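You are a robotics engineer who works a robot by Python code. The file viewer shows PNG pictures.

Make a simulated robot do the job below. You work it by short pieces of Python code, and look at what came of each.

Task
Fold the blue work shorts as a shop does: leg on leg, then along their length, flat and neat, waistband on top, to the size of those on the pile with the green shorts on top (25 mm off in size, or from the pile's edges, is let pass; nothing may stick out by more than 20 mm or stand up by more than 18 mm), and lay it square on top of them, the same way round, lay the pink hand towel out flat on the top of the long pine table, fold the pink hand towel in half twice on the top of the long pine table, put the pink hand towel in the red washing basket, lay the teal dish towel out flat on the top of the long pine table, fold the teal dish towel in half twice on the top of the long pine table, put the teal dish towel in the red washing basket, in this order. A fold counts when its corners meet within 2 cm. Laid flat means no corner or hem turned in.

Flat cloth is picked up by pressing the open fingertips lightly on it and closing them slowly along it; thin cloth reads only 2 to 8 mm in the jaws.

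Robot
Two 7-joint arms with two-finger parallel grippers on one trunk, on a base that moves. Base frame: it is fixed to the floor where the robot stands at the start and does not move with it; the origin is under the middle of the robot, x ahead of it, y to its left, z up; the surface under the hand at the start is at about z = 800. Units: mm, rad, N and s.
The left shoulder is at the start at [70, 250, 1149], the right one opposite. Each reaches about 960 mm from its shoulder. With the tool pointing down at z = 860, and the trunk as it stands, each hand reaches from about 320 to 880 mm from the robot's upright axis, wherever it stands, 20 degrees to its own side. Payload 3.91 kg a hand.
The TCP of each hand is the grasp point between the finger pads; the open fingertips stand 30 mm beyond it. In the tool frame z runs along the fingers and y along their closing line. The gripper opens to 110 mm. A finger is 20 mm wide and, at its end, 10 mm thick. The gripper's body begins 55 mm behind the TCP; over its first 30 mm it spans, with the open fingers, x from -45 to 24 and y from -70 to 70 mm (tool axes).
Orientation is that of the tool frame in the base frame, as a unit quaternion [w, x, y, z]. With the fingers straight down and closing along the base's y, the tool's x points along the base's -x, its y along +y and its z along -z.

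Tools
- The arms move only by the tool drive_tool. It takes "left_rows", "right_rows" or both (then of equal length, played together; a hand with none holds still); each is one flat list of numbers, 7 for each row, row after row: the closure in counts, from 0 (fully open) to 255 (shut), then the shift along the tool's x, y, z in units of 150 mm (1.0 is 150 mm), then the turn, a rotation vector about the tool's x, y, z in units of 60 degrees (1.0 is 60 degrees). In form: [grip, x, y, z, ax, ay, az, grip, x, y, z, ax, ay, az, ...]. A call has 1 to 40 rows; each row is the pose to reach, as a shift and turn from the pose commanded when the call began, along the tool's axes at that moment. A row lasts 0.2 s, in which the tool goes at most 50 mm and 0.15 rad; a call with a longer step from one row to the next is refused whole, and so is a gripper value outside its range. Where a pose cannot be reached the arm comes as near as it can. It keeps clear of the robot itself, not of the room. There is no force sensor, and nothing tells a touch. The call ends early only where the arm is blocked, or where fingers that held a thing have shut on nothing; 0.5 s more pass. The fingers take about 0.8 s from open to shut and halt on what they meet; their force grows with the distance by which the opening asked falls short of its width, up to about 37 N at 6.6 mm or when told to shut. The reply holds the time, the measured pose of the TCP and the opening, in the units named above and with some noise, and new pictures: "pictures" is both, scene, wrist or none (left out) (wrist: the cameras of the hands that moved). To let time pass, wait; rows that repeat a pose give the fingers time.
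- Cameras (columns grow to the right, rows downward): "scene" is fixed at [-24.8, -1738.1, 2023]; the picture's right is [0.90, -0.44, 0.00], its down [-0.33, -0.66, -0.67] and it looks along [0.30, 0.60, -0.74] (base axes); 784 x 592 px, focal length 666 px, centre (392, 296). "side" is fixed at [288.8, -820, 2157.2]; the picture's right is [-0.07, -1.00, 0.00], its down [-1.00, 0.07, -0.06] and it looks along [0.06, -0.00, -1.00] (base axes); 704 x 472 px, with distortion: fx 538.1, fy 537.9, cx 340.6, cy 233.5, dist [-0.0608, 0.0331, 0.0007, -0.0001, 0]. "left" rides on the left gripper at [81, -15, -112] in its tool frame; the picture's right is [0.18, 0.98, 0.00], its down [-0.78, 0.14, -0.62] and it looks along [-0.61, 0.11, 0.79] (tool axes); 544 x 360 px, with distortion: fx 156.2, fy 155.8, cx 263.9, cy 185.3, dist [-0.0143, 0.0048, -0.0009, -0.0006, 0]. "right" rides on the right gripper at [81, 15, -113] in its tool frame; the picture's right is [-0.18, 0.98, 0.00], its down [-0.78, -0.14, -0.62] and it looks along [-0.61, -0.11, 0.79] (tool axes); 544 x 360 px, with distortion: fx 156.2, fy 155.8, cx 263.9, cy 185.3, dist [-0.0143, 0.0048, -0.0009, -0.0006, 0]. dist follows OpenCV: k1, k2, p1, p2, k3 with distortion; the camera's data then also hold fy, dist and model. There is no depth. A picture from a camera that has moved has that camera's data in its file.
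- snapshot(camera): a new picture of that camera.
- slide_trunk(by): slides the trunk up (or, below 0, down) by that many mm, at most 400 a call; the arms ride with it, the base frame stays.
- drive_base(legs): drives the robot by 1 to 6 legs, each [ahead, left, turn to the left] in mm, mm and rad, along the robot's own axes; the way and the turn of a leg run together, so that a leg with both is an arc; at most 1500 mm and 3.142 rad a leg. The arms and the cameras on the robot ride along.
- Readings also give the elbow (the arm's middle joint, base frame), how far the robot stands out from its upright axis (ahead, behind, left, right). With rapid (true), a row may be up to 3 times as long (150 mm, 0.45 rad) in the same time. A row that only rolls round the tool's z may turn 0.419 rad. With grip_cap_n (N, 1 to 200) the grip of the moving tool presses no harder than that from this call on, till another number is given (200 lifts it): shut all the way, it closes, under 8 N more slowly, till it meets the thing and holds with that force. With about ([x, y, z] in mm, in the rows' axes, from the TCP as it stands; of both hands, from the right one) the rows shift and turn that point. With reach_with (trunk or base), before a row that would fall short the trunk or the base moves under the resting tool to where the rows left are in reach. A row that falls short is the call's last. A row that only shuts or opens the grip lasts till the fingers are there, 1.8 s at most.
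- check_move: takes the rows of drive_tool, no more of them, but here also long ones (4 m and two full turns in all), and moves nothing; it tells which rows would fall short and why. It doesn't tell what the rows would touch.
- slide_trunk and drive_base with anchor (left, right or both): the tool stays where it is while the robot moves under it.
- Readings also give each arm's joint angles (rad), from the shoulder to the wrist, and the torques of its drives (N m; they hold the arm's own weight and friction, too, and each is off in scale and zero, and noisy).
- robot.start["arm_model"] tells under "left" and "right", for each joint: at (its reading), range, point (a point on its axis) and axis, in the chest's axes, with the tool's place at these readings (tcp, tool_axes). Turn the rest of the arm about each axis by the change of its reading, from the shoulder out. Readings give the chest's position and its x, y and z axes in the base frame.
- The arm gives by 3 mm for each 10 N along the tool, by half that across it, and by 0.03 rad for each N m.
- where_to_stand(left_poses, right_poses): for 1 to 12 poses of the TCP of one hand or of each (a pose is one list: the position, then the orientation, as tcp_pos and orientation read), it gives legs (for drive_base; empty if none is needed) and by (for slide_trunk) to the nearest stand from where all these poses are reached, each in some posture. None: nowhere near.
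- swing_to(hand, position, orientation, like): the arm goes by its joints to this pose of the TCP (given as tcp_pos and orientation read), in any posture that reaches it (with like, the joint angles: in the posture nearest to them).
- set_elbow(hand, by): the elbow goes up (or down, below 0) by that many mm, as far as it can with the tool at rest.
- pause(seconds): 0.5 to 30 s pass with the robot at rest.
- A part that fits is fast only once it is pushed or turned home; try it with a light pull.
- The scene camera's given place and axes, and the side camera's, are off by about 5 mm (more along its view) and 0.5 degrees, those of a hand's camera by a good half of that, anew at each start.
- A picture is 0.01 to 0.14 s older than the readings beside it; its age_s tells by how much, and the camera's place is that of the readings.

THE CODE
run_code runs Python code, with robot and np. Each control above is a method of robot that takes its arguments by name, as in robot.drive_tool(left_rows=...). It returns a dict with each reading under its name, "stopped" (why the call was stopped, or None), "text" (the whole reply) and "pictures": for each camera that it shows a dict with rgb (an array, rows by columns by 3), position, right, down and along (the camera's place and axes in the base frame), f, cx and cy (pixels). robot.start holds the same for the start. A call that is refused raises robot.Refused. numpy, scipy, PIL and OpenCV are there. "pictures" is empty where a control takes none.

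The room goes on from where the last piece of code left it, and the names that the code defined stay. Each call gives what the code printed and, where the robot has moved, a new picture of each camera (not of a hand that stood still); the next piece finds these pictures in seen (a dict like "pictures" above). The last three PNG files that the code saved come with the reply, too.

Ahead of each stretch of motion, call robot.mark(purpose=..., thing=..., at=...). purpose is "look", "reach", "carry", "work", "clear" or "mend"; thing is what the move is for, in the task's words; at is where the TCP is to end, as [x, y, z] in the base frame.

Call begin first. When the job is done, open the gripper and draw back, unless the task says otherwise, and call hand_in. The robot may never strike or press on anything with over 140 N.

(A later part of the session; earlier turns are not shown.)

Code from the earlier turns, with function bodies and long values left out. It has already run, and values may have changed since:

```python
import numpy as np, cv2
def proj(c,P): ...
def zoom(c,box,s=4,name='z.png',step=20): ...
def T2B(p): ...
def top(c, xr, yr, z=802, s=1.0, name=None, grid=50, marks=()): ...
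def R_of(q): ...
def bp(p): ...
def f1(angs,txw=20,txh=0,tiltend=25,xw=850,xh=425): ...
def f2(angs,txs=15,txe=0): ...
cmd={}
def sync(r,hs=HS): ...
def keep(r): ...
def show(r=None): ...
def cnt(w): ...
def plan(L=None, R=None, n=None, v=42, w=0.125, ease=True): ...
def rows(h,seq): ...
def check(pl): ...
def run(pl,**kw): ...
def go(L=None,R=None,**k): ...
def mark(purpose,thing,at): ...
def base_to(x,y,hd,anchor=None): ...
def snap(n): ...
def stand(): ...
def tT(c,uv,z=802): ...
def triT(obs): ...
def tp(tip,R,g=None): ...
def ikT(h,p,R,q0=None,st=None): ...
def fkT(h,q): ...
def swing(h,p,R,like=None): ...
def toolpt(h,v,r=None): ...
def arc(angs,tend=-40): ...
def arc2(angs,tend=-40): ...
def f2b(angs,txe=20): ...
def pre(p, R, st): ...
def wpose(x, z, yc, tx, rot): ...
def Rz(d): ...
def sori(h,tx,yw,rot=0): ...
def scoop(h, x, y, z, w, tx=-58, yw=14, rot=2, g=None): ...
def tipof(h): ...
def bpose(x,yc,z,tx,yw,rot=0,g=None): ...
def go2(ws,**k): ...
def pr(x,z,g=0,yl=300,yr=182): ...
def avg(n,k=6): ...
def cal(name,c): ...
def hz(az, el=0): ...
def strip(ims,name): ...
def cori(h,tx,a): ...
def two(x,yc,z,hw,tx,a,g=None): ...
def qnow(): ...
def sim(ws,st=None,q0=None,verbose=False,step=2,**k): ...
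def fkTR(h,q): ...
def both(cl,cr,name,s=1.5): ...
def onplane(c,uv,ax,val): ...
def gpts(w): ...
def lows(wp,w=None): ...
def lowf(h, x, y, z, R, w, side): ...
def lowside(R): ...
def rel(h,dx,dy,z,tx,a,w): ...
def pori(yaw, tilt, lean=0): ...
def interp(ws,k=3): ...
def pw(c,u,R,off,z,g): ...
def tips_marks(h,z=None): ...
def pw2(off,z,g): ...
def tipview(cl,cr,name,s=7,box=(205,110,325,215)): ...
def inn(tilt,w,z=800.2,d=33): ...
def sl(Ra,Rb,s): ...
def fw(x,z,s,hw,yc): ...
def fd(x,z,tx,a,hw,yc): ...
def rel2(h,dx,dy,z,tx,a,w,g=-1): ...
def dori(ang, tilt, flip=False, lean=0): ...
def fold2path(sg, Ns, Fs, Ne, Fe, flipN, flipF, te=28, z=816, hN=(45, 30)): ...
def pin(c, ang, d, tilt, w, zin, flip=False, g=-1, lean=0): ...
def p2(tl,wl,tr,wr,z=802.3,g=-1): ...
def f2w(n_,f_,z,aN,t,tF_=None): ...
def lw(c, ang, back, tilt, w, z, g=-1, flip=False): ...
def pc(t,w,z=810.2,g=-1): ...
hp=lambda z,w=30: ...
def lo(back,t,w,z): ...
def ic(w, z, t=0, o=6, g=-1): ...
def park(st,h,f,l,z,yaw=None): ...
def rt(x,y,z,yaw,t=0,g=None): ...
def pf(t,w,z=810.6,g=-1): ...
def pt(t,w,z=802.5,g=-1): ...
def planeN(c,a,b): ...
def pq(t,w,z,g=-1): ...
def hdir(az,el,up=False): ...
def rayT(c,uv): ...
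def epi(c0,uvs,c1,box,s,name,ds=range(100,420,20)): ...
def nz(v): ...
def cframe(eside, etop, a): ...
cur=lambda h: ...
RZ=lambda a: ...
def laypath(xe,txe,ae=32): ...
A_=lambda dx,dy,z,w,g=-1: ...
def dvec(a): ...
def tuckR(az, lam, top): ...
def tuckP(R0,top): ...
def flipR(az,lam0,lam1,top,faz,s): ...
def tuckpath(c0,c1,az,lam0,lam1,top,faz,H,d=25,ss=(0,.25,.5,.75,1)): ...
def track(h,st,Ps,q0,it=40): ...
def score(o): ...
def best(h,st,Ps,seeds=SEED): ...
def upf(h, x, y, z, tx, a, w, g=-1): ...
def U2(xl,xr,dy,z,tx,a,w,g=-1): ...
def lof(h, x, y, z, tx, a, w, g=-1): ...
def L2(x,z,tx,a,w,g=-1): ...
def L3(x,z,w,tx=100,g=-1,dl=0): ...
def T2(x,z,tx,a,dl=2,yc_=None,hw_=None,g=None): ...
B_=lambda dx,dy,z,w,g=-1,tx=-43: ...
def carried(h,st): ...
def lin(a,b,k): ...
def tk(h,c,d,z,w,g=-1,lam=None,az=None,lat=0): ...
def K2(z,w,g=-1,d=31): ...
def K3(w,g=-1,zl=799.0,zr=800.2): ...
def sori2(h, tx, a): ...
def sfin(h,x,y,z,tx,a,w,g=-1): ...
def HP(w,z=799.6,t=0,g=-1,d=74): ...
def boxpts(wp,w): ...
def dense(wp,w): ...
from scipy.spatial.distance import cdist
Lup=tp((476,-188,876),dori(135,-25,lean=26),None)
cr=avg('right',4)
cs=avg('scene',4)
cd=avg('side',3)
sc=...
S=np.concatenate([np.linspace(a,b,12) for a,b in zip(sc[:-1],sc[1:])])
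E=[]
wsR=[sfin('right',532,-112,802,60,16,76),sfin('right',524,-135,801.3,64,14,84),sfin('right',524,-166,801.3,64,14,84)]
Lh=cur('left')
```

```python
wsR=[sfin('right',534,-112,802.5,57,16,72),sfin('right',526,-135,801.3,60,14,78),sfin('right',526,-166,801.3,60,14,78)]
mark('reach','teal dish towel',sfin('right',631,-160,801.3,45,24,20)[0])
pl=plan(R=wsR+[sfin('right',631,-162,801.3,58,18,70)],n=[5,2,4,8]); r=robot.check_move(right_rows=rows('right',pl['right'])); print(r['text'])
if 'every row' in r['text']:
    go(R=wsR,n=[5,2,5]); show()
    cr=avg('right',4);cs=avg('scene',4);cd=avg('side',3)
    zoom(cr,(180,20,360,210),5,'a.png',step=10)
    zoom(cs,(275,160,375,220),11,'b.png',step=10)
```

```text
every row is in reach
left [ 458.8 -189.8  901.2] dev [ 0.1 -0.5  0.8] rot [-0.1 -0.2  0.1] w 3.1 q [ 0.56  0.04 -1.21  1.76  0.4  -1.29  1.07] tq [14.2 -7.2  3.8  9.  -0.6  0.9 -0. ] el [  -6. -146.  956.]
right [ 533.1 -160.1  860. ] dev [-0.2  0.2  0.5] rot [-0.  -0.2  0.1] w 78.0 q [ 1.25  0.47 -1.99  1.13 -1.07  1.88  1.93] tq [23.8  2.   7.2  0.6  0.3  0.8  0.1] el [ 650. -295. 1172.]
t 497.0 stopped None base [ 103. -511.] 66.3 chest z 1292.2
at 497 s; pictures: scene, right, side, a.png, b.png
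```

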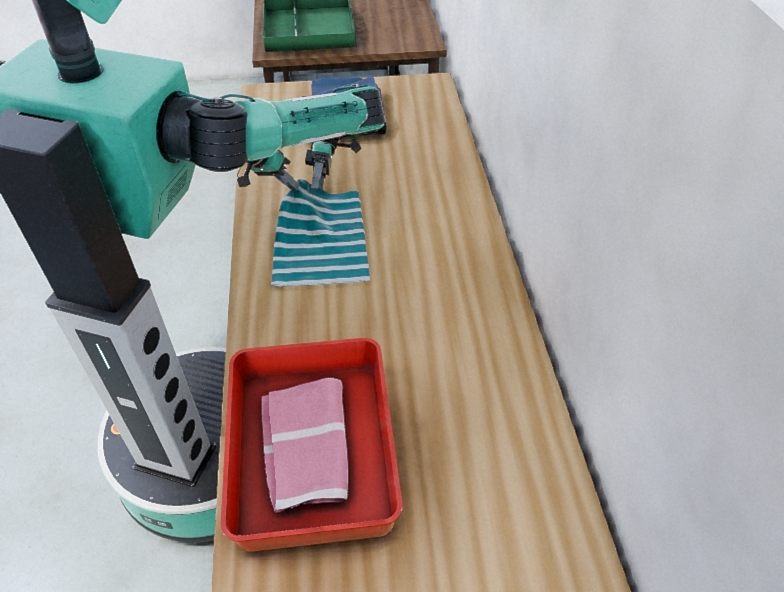

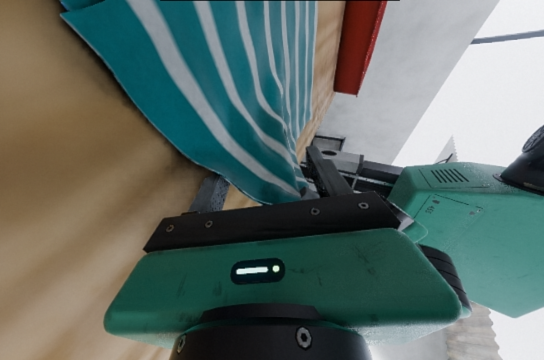

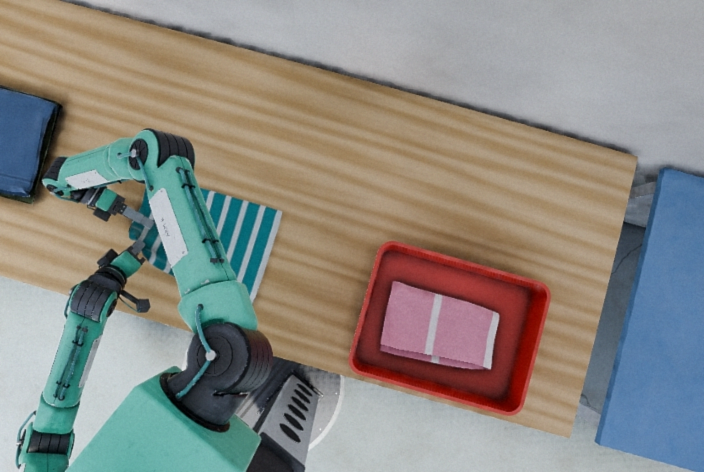

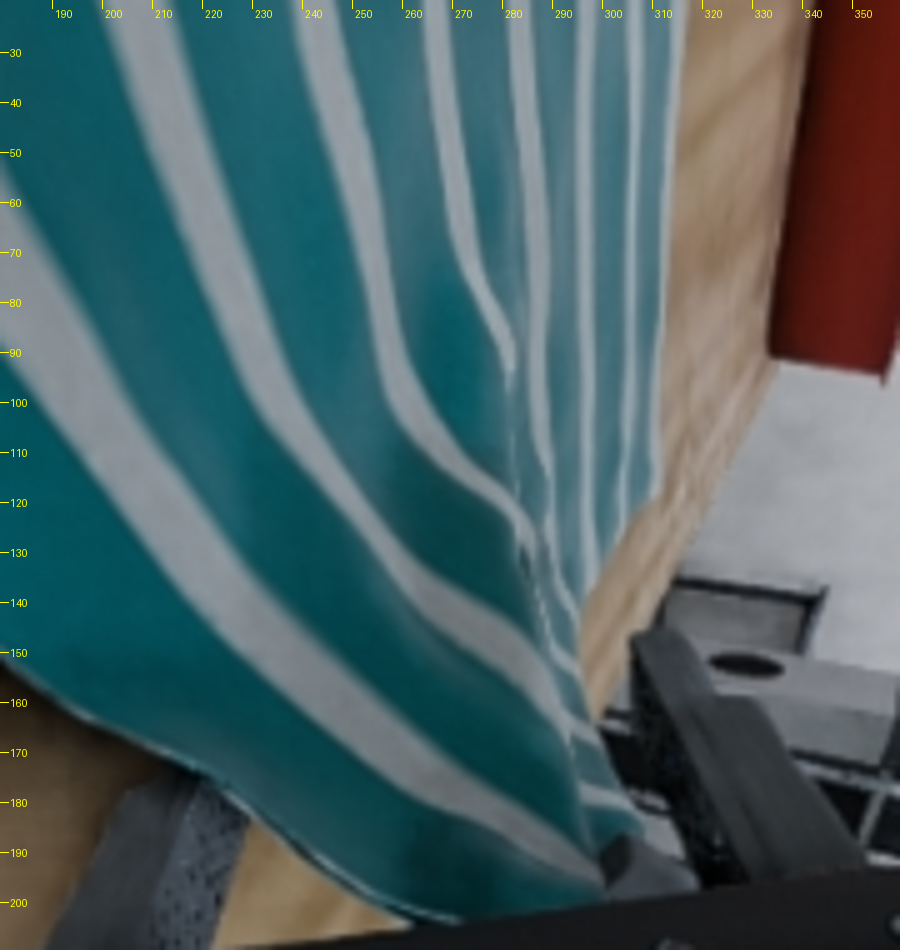

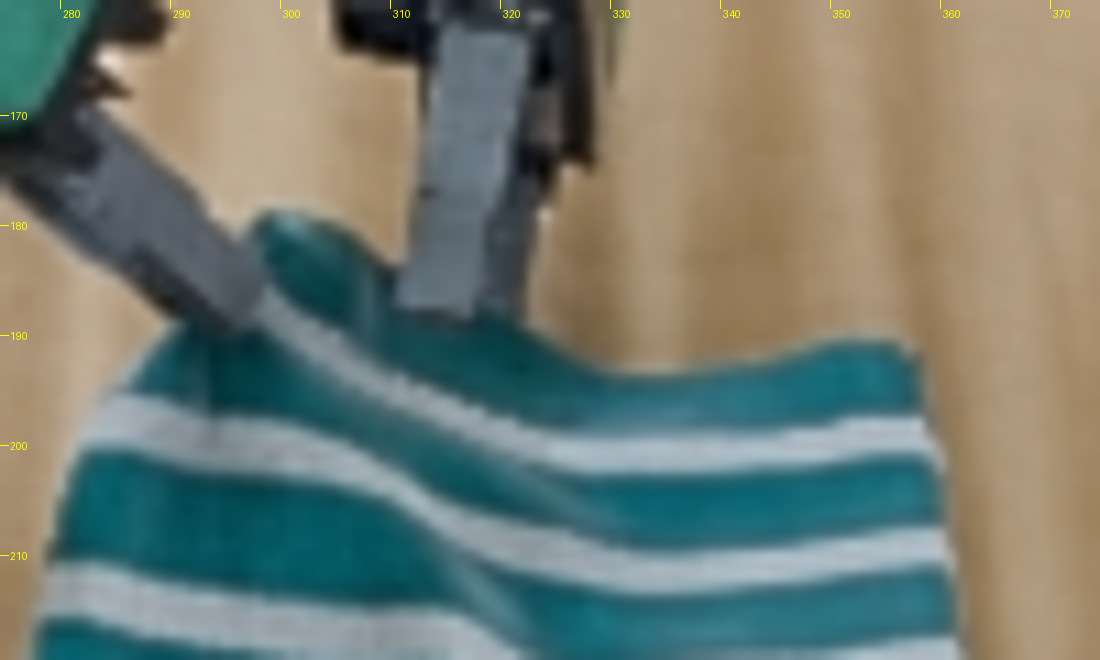

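```python
import inspect
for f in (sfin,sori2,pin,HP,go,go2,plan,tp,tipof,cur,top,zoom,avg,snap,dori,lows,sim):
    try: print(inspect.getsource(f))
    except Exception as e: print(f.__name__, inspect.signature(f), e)
print(stand(), qnow())
```

```text
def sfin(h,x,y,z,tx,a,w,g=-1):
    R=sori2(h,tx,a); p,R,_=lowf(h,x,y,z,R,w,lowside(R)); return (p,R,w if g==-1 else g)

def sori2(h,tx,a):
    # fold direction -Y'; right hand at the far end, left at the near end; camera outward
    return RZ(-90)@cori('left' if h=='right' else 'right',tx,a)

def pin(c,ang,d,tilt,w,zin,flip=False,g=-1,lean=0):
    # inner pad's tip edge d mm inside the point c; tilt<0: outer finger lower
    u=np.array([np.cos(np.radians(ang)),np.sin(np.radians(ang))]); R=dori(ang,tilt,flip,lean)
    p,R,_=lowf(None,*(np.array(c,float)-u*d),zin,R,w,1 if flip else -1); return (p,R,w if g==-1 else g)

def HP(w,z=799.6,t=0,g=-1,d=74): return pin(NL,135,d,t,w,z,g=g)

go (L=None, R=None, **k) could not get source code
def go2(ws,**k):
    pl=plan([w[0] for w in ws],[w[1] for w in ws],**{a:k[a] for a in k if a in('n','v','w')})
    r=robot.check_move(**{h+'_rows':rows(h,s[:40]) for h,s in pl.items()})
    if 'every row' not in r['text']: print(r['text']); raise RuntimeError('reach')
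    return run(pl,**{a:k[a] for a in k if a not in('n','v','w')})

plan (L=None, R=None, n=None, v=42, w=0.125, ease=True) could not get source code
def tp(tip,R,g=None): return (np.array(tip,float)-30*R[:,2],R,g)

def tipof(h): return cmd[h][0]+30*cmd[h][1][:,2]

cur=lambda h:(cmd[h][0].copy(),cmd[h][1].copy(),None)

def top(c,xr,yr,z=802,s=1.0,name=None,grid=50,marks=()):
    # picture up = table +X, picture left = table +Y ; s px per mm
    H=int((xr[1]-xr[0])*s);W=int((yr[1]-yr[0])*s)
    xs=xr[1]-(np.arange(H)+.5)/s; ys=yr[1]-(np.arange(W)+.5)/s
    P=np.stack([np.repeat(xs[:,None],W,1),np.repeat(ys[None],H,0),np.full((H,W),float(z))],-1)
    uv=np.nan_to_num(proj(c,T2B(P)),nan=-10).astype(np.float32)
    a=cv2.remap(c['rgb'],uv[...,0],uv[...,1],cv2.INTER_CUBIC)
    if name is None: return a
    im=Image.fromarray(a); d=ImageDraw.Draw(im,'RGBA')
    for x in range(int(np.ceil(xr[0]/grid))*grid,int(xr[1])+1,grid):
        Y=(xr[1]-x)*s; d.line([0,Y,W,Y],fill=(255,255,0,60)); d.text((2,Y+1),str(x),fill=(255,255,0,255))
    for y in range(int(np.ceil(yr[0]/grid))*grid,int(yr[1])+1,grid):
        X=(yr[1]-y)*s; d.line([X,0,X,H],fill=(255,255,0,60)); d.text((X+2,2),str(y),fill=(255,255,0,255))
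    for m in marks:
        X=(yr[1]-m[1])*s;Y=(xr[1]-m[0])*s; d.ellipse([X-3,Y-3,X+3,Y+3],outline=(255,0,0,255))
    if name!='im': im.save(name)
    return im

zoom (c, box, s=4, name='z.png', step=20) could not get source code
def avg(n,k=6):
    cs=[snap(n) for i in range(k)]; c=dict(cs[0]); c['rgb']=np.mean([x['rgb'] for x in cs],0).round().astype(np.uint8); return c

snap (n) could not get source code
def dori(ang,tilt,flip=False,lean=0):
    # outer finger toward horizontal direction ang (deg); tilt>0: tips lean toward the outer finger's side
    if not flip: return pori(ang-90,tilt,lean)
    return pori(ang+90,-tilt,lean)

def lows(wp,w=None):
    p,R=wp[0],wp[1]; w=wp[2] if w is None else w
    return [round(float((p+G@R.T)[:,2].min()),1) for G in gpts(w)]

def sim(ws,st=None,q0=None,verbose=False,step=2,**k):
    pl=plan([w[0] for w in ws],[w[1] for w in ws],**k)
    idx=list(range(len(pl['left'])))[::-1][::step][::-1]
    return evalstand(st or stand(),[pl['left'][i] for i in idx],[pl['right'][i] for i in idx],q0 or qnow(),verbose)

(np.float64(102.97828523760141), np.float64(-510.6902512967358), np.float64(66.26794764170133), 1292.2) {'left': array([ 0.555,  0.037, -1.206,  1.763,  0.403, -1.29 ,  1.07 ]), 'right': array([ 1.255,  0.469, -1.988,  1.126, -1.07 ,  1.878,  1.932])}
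at 497 s; pictures: none, as the robot has not moved
```

```python
cs=avg('side');cr=avg('right',3);cl=avg('left',3);cc=avg('scene',3)
top(cs,(330,730),(-560,-60),z=802,s=2,name='a.png')
zoom(cr,(100,60,440,360),s=3,name='b.png')
zoom(cl,(100,60,440,360),s=3,name='c.png')
print(tipof('left'),tipof('right'))
```

```text
[ 476. -188.  876.] [ 526.         -185.5         844.94485426]
at 497 s; pictures: a.png, b.png, c.png
```

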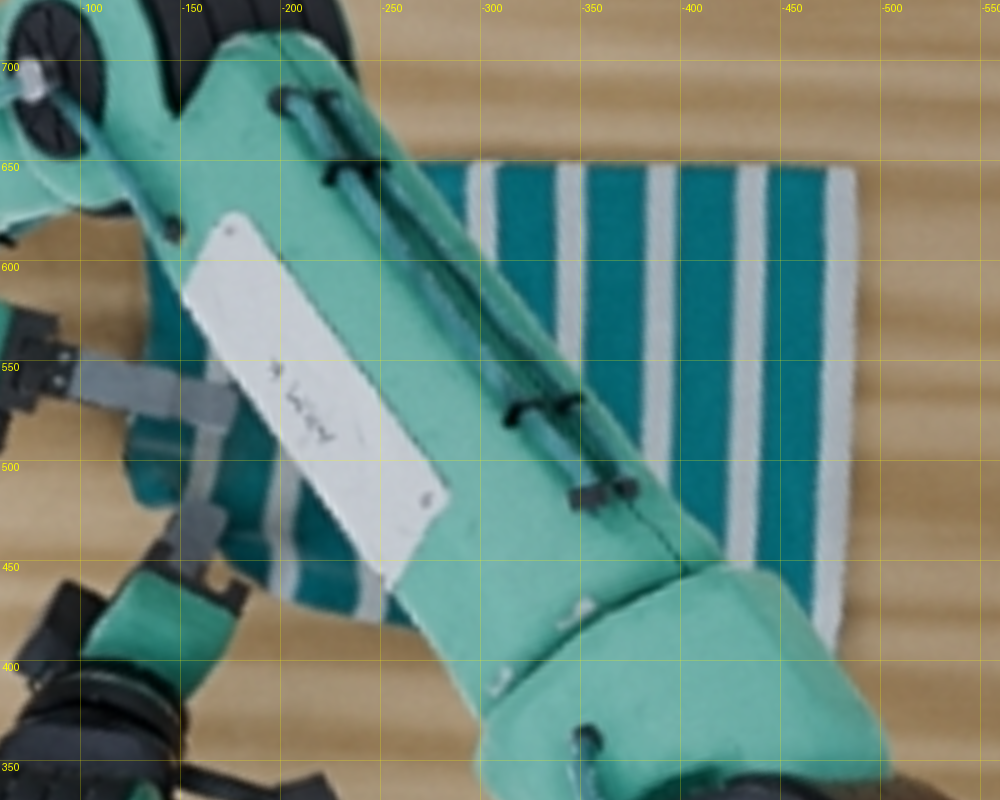

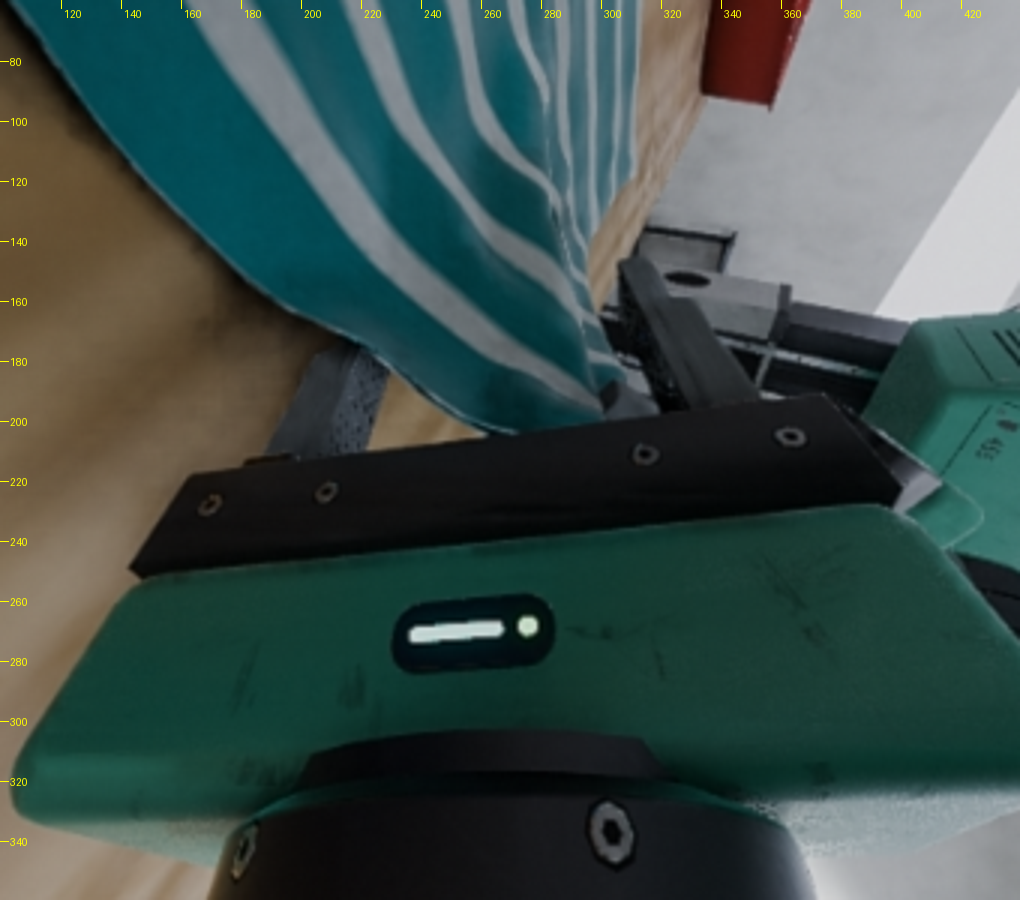

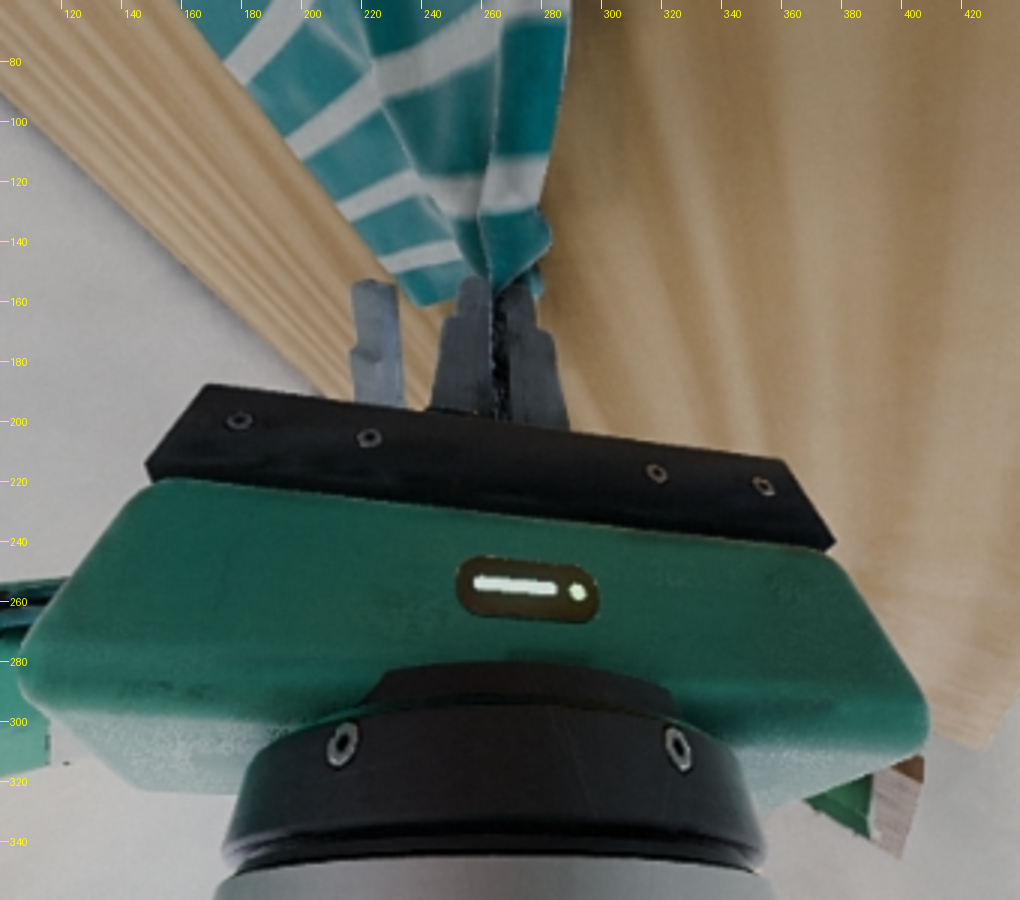

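```python
zoom(cr,(0,0,544,360),s=2,name='b.png',step=40)
zoom(cc,(180,120,380,280),s=5,name='c.png')
# edge points seen in the right camera
for uv in [(105,60),(140,112),(180,156),(200,166),(222,175)]:
    print(uv,[tT(cr,uv,z).round(0) for z in (802,810,818)])
top(cr,(480,700),(-260,-100),z=803,s=4,name='a.png',grid=20)
```

```text
(105, 60) [array([ 631., -134.,  802.]), array([ 632., -131.,  810.]), array([ 632., -128.,  818.])]
(140, 112) [array([ 607., -131.,  802.]), array([ 609., -128.,  810.]), array([ 611., -125.,  818.])]
(180, 156) [array([ 569., -134.,  802.]), array([ 574., -131.,  810.]), array([ 579., -127.,  818.])]
(200, 166) [array([ 549., -143.,  802.]), array([ 555., -139.,  810.]), array([ 562., -135.,  818.])]
(222, 175) [array([ 520., -158.,  802.]), array([ 528., -153.,  810.]), array([ 537., -148.,  818.])]
at 497 s; pictures: b.png, c.png, a.png
```

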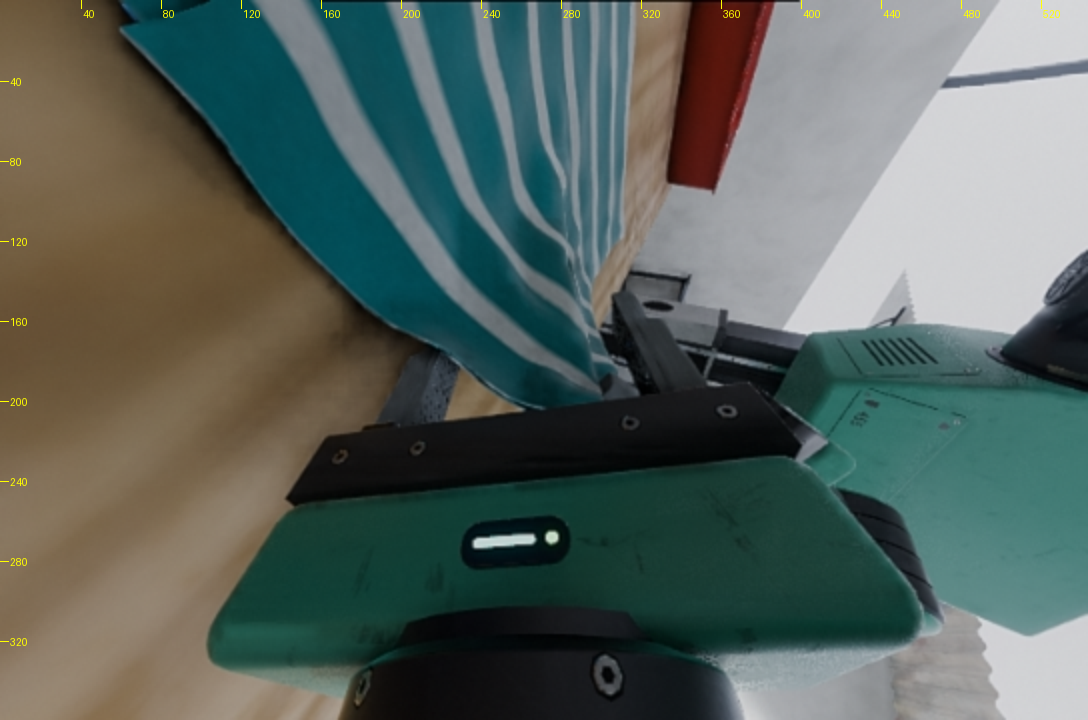

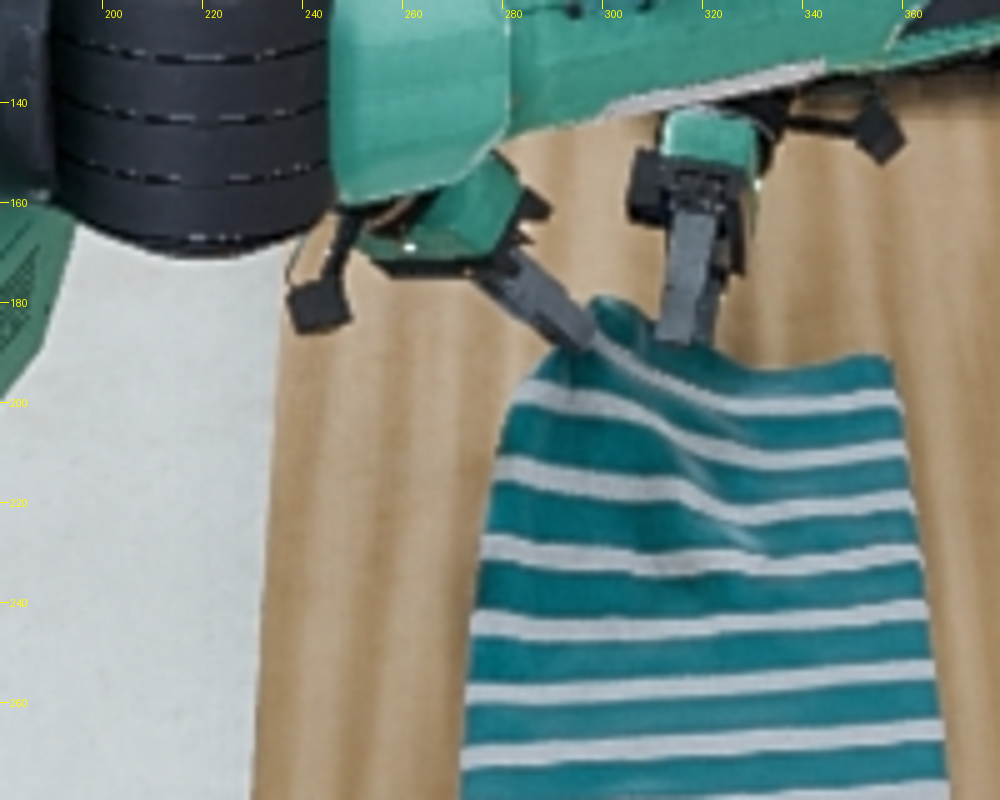

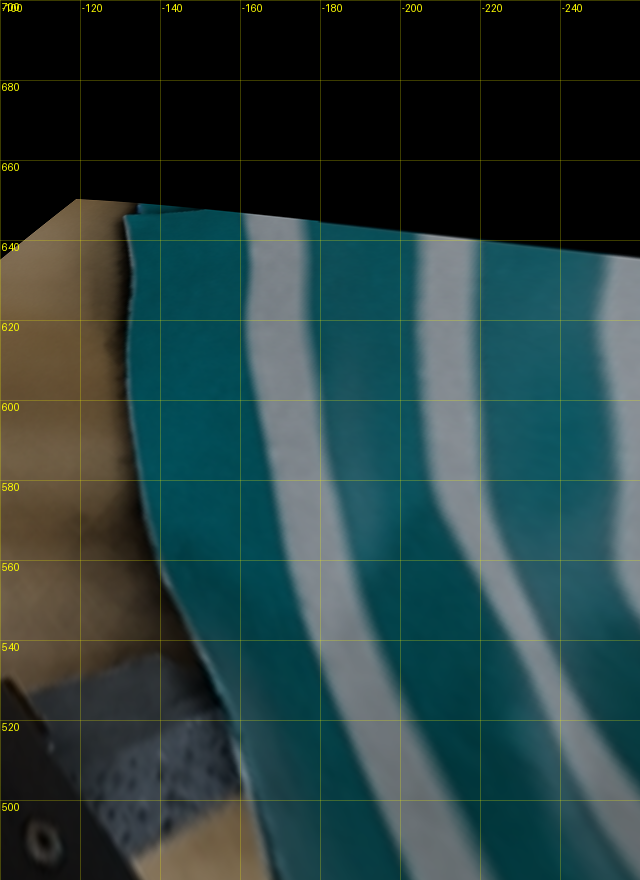

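```python
mark('reach','teal dish towel',(631,-162,830))
w1=sfin('right',580,-165,801.3,59,16,78)
print(lows(w1))
r=go(R=[w1],n=[5])
cr=avg('right',3);cc=avg('scene',3)
zoom(cr,(0,0,544,360),s=2,name='b.png',step=40)
zoom(cc,(230,130,410,280),s=5,name='c.png')
print(qnow())
```

```text
[801.3, 821.7, 858.9]
{'left': array([ 0.555,  0.037, -1.206,  1.763,  0.401, -1.29 ,  1.07 ]), 'right': array([ 1.255,  0.506, -1.988,  1.018, -1.094,  1.913,  1.801])}
at 499 s; pictures: scene, right, side, b.png, c.png
```

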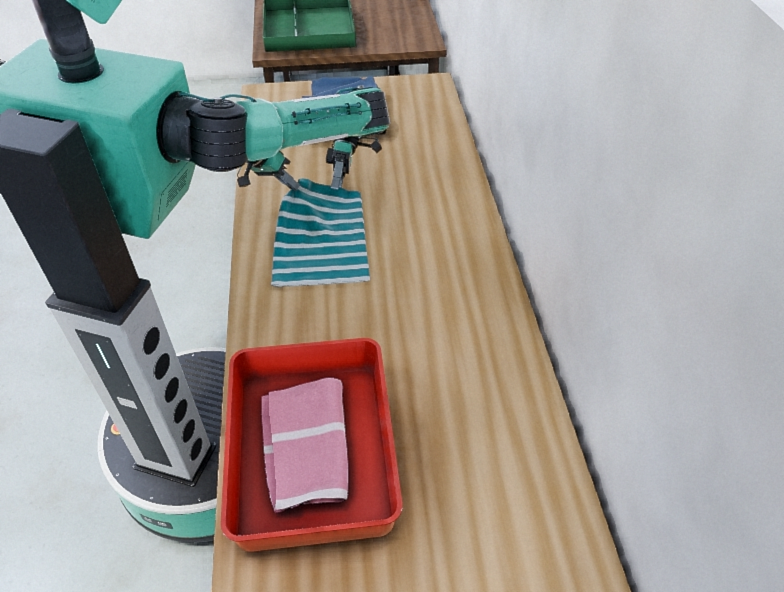

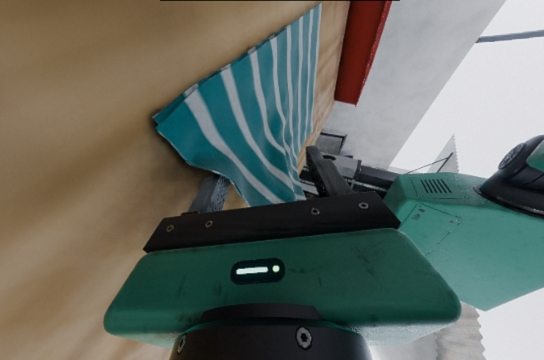

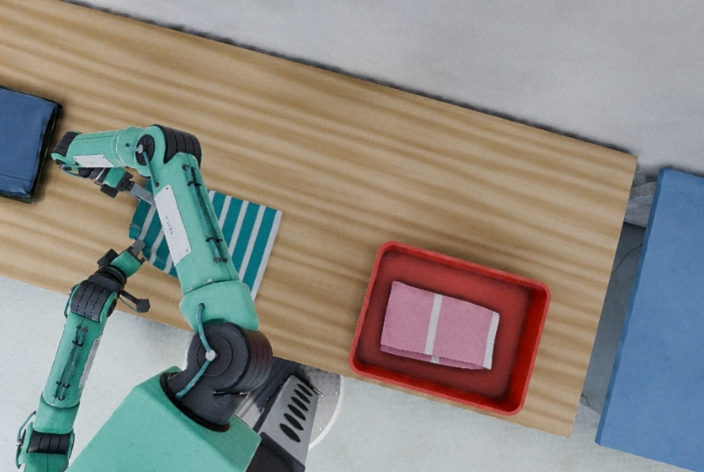

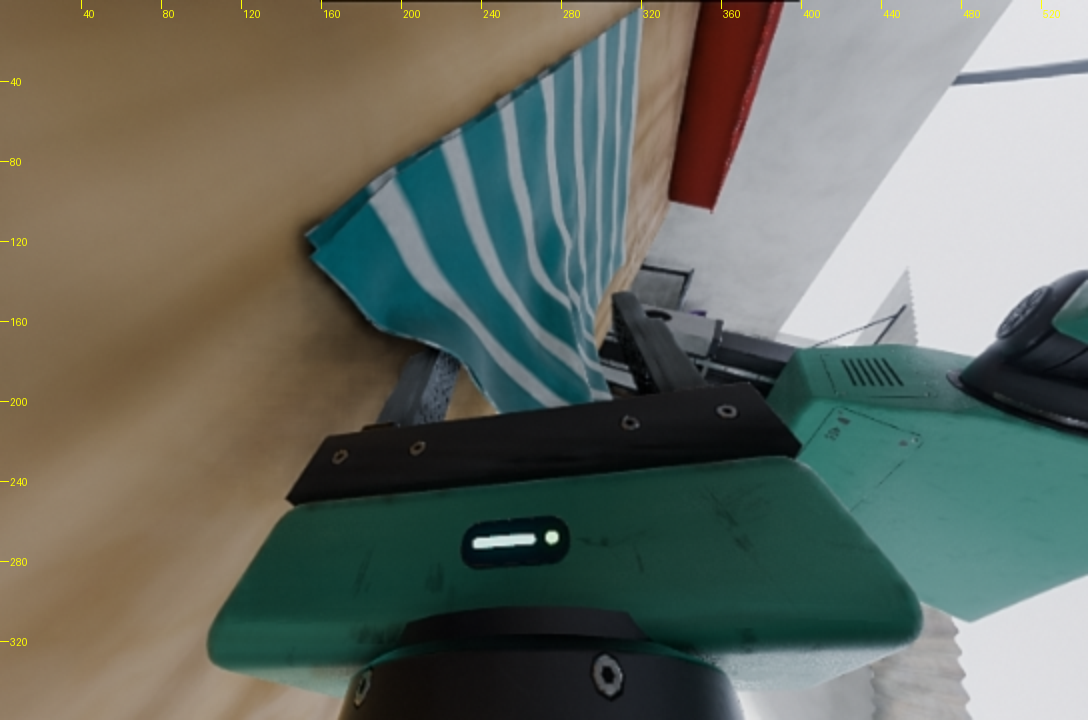

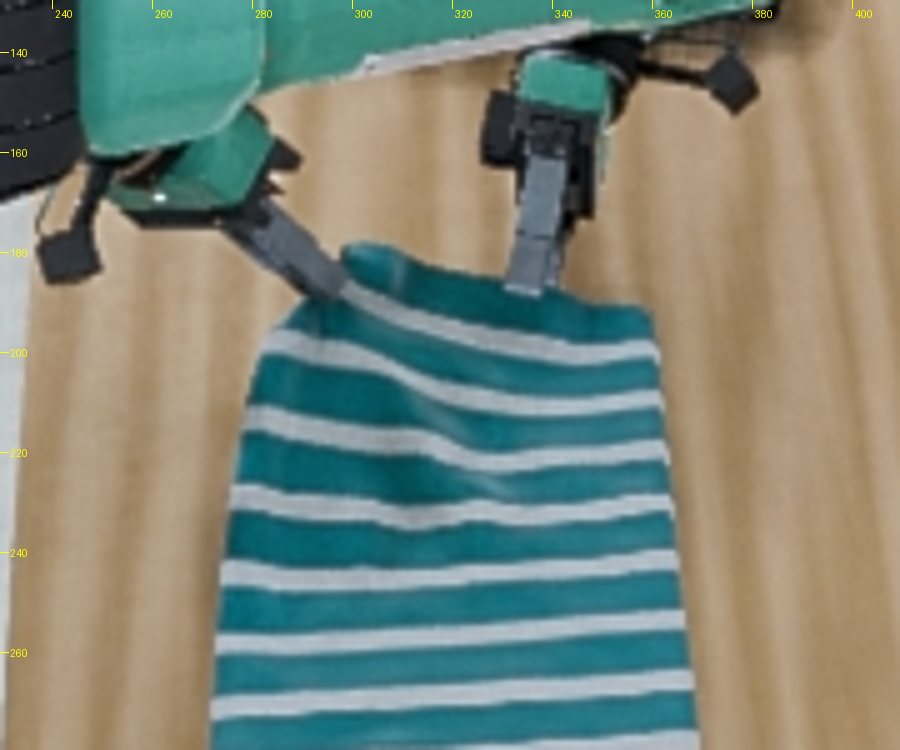

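```python
top(cr,(540,700),(-260,-100),z=803,s=5,name='a.png',grid=20)
for uv in [(152,116),(155,127),(186,163),(215,173)]:
    print(uv,[tT(cr,uv,z).round(0) for z in (802,806,812)])
```

```text
(152, 116) [array([ 657., -136.,  802.]), array([ 658., -134.,  806.]), array([ 660., -132.,  812.])]
(155, 127) [array([ 651., -133.,  802.]), array([ 652., -131.,  806.]), array([ 655., -129.,  812.])]
(186, 163) [array([ 616., -134.,  802.]), array([ 619., -132.,  806.]), array([ 623., -130.,  812.])]
(215, 173) [array([ 584., -151.,  802.]), array([ 588., -149.,  806.]), array([ 594., -145.,  812.])]
at 499 s; pictures: a.png
```

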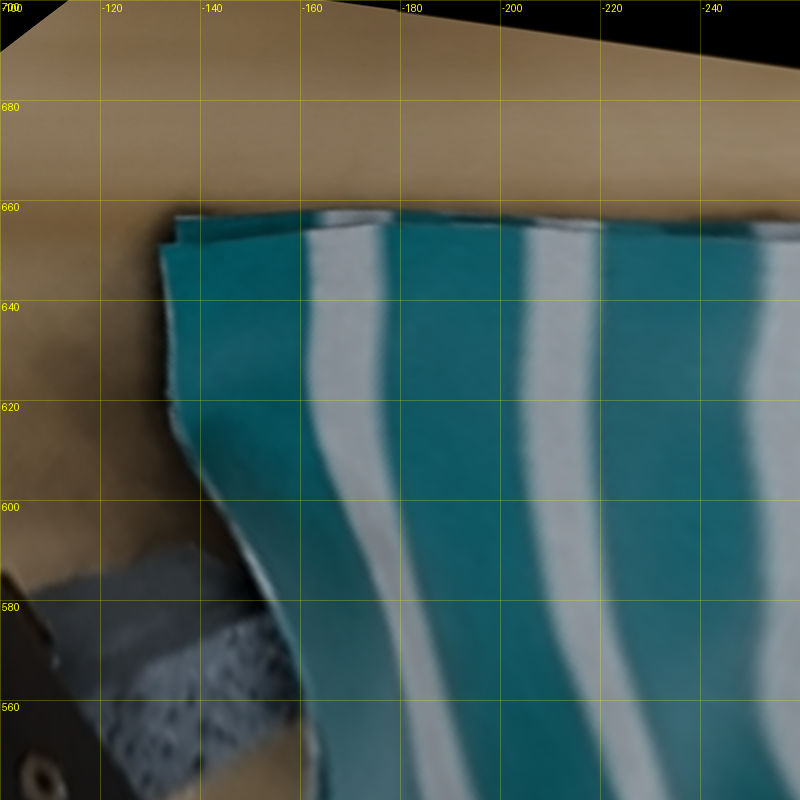

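```python
w1=sfin('right',634,-164,801.3,58,19,72)
print(lows(w1))
r=go(R=[w1],n=[5])
cr=avg('right',3);cc=avg('scene',3)
zoom(cr,(140,80,380,240),s=4,name='b.png',step=20)
zoom(cc,(230,130,410,280),s=5,name='c.png')
top(cr,(560,720),(-260,-100),z=810,s=5,name='a.png',grid=20)
print(qnow())
```

```text
[801.3, 819.4, 854.2]
{'left': array([ 0.555,  0.038, -1.206,  1.763,  0.401, -1.29 ,  1.07 ]), 'right': array([ 1.239,  0.511, -1.986,  0.846, -1.114,  1.957,  1.646])}
at 500 s; pictures: scene, right, side, b.png, c.png, a.png
```

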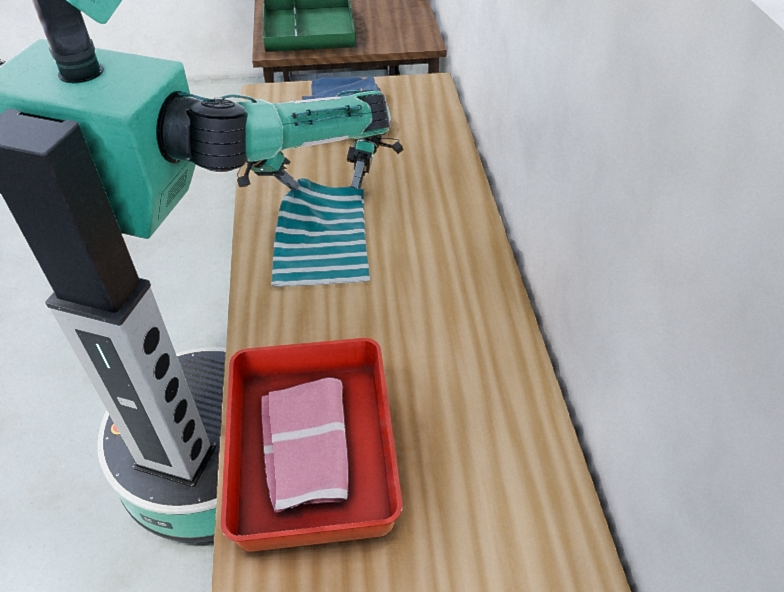

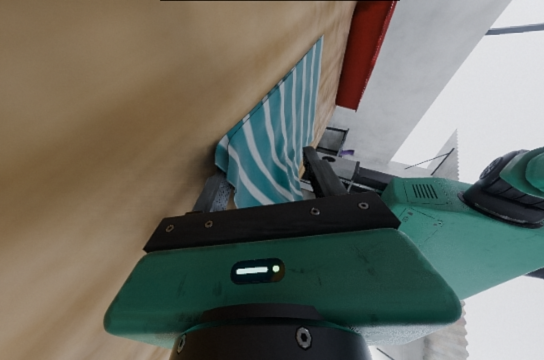

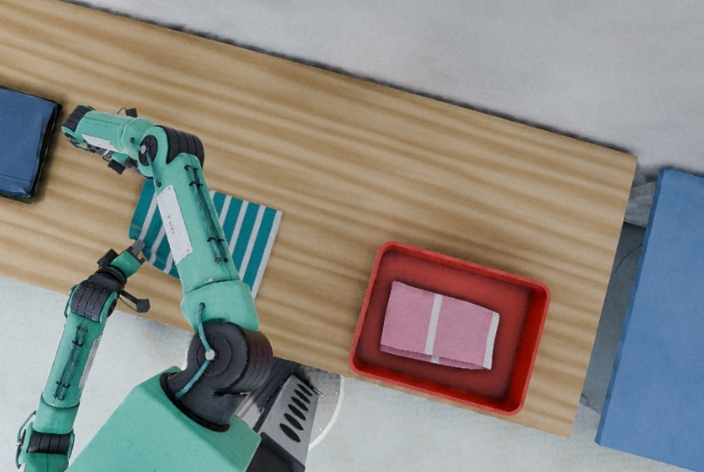

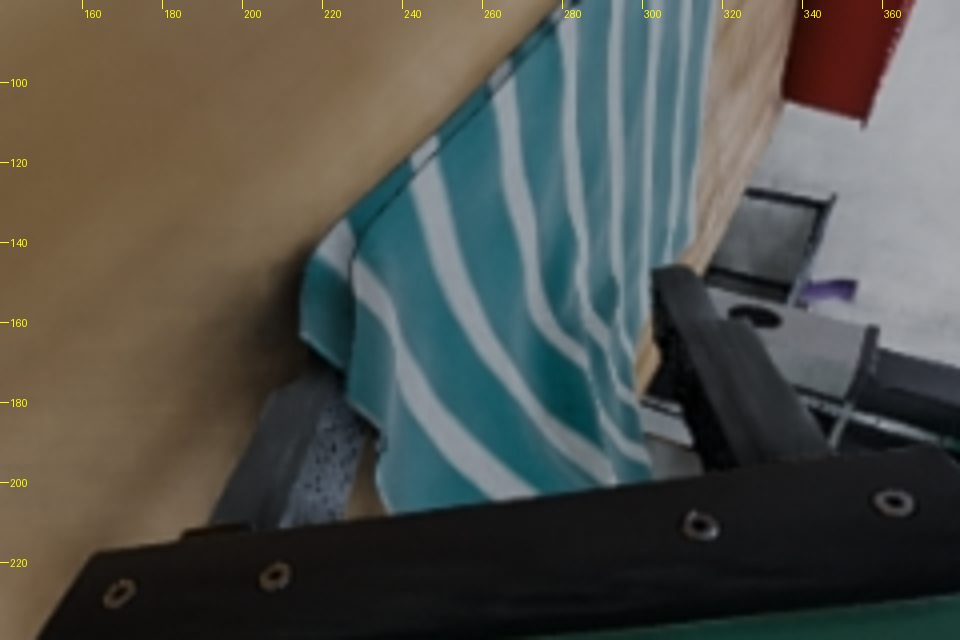

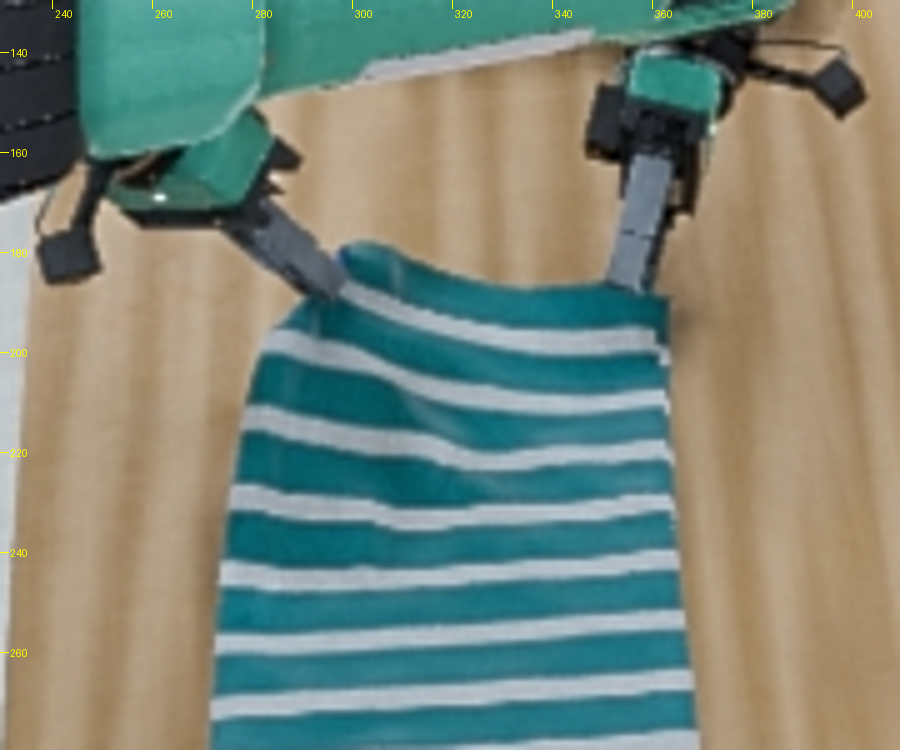

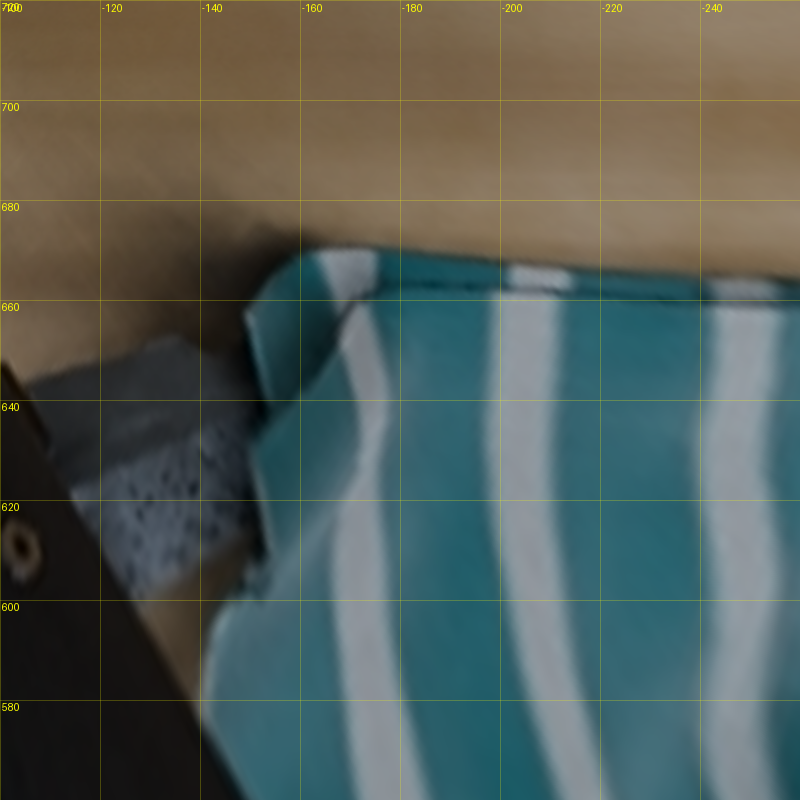

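```python
cr=avg('right',6);cc=avg('scene',8)
zoom(cr,(190,120,270,210),s=11,name='b.png',step=10)
zoom(cc,(340,175,380,215),s=22,name='c.png',step=5)
R=cmd['right'][1];p=cmd['right'][0]
ls=lowside(R);print(ls,R.round(2))
for dz in (30,20,10,0):
    for dx in (-10,10):
        P=p+R@np.array([dx,ls*36,dz]);print(dz,dx,P.round(0),proj(cr,T2B(P)).round(1),proj(cc,T2B(P)).round(1))
```

```text
-1 [[ 0.95  0.   -0.33]
 [-0.28 -0.53 -0.8 ]
 [-0.17  0.85 -0.5 ]]
30 -10 [ 625. -161.  813.] [236.  175.3] [349.6 194.8]
30 10 [ 643. -167.  810.] [230.4 159.6] [356.4 196.4]
20 -10 [ 628. -153.  818.] [234.7 180.6] [350.4 191.5]
20 10 [ 647. -159.  815.] [228.7 164.5] [357.2 193.2]
10 -10 [ 631. -145.  823.] [233.3 186.4] [351.2 188.2]
10 10 [ 650. -151.  820.] [226.9 169.9] [358.1 189.9]
0 -10 [ 634. -137.  828.] [231.7 192.9] [352.1 185. ]
0 10 [ 653. -143.  825.] [224.8 175.9] [358.9 186.7]
at 500 s; pictures: b.png, c.png
```

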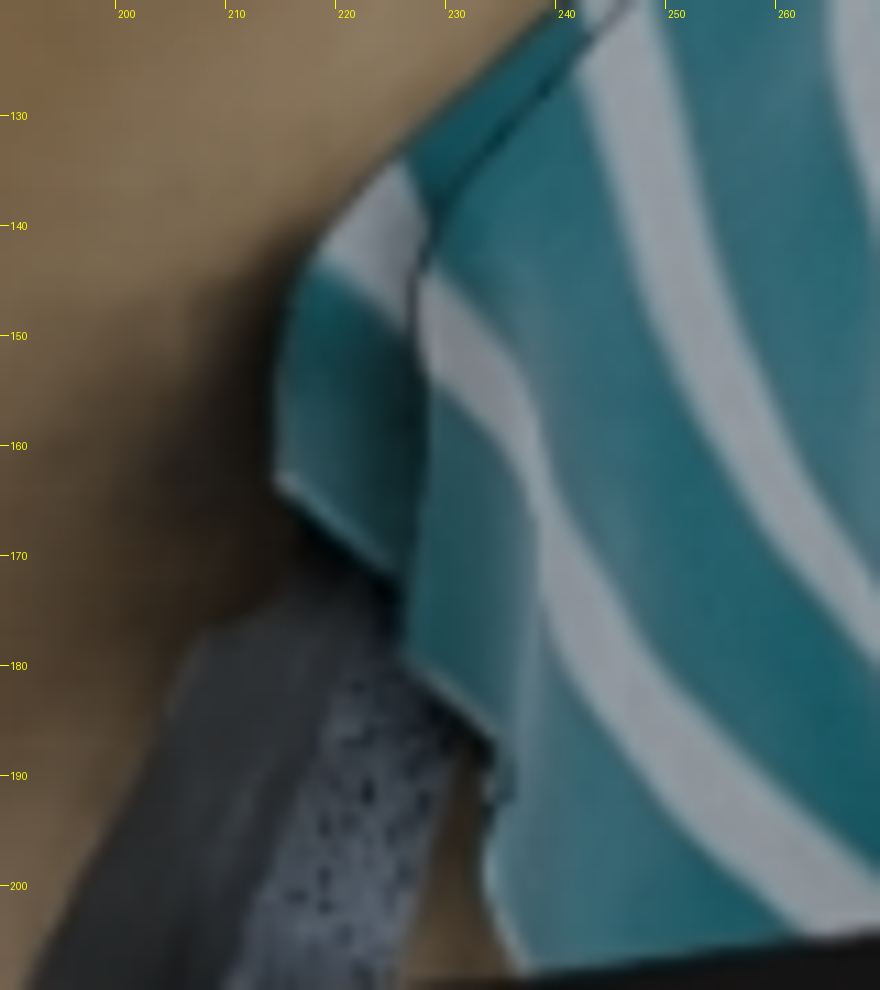

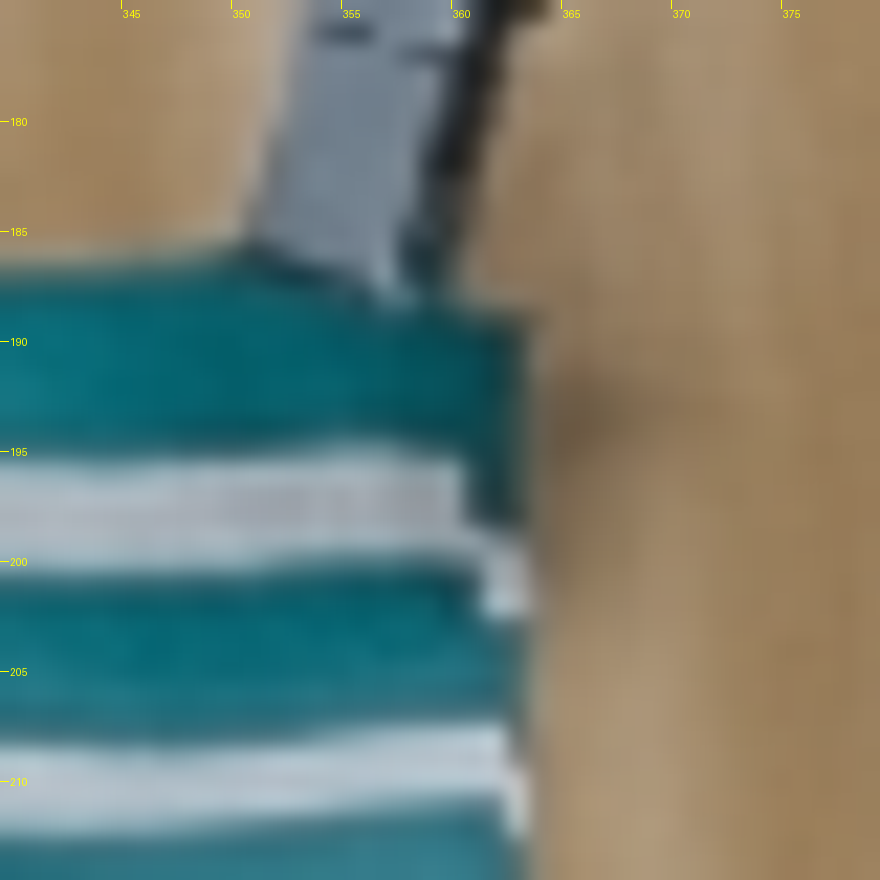

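```python
for a,b in [((214.5,163),(363.3,189)),((226,179.5),(359,188.6)),((218,143),(363.2,199.5)),((228,153),(360.5,195.5))]:
    print(triT([(cr,a),(cc,b)]))
for uv in [(214.5,163),(226,179.5),(235,187)]:
    print(uv,[tT(cr,uv,z).round(0) for z in (816,820,824,828)])
```

```text
(array([ 665.3, -145.3,  817.4]), [array([-0.1, -0.3]), array([-0.1, -0. ])])
(array([ 650.7, -143.9,  822.2]), [array([-1.6, -3.8]), array([-0.9, -0.9])])
(array([ 661.6, -169.9,  799.8]), [array([-0.3, -0.8]), array([-0.2, -0.1])])
(array([ 654.9, -166.3,  811.9]), [array([-0.2, -0.5]), array([-0.1, -0.1])])
(214.5, 163) [array([ 664., -146.,  816.]), array([ 668., -144.,  820.]), array([ 671., -142.,  824.]), array([ 675., -140.,  828.])]
(226, 179.5) [array([ 638., -146.,  816.]), array([ 643., -144.,  820.]), array([ 648., -142.,  824.]), array([ 653., -140.,  828.])]
(235, 187) [array([ 617., -151.,  816.]), array([ 623., -148.,  820.]), array([ 629., -146.,  824.]), array([ 635., -144.,  828.])]
at 500 s; pictures: none, as the robot has not moved
```

```python
w1=sfin('right',621,-164,801.3,58,19,72)
r=go(R=[w1],n=[3])
cr=avg('right',5);cc=avg('scene',8)
zoom(cr,(190,120,270,210),s=11,name='b.png',step=10)
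zoom(cc,(335,175,375,215),s=22,name='c.png',step=5)
```

```text
at 501 s; pictures: scene, right, side, b.png, c.png
```

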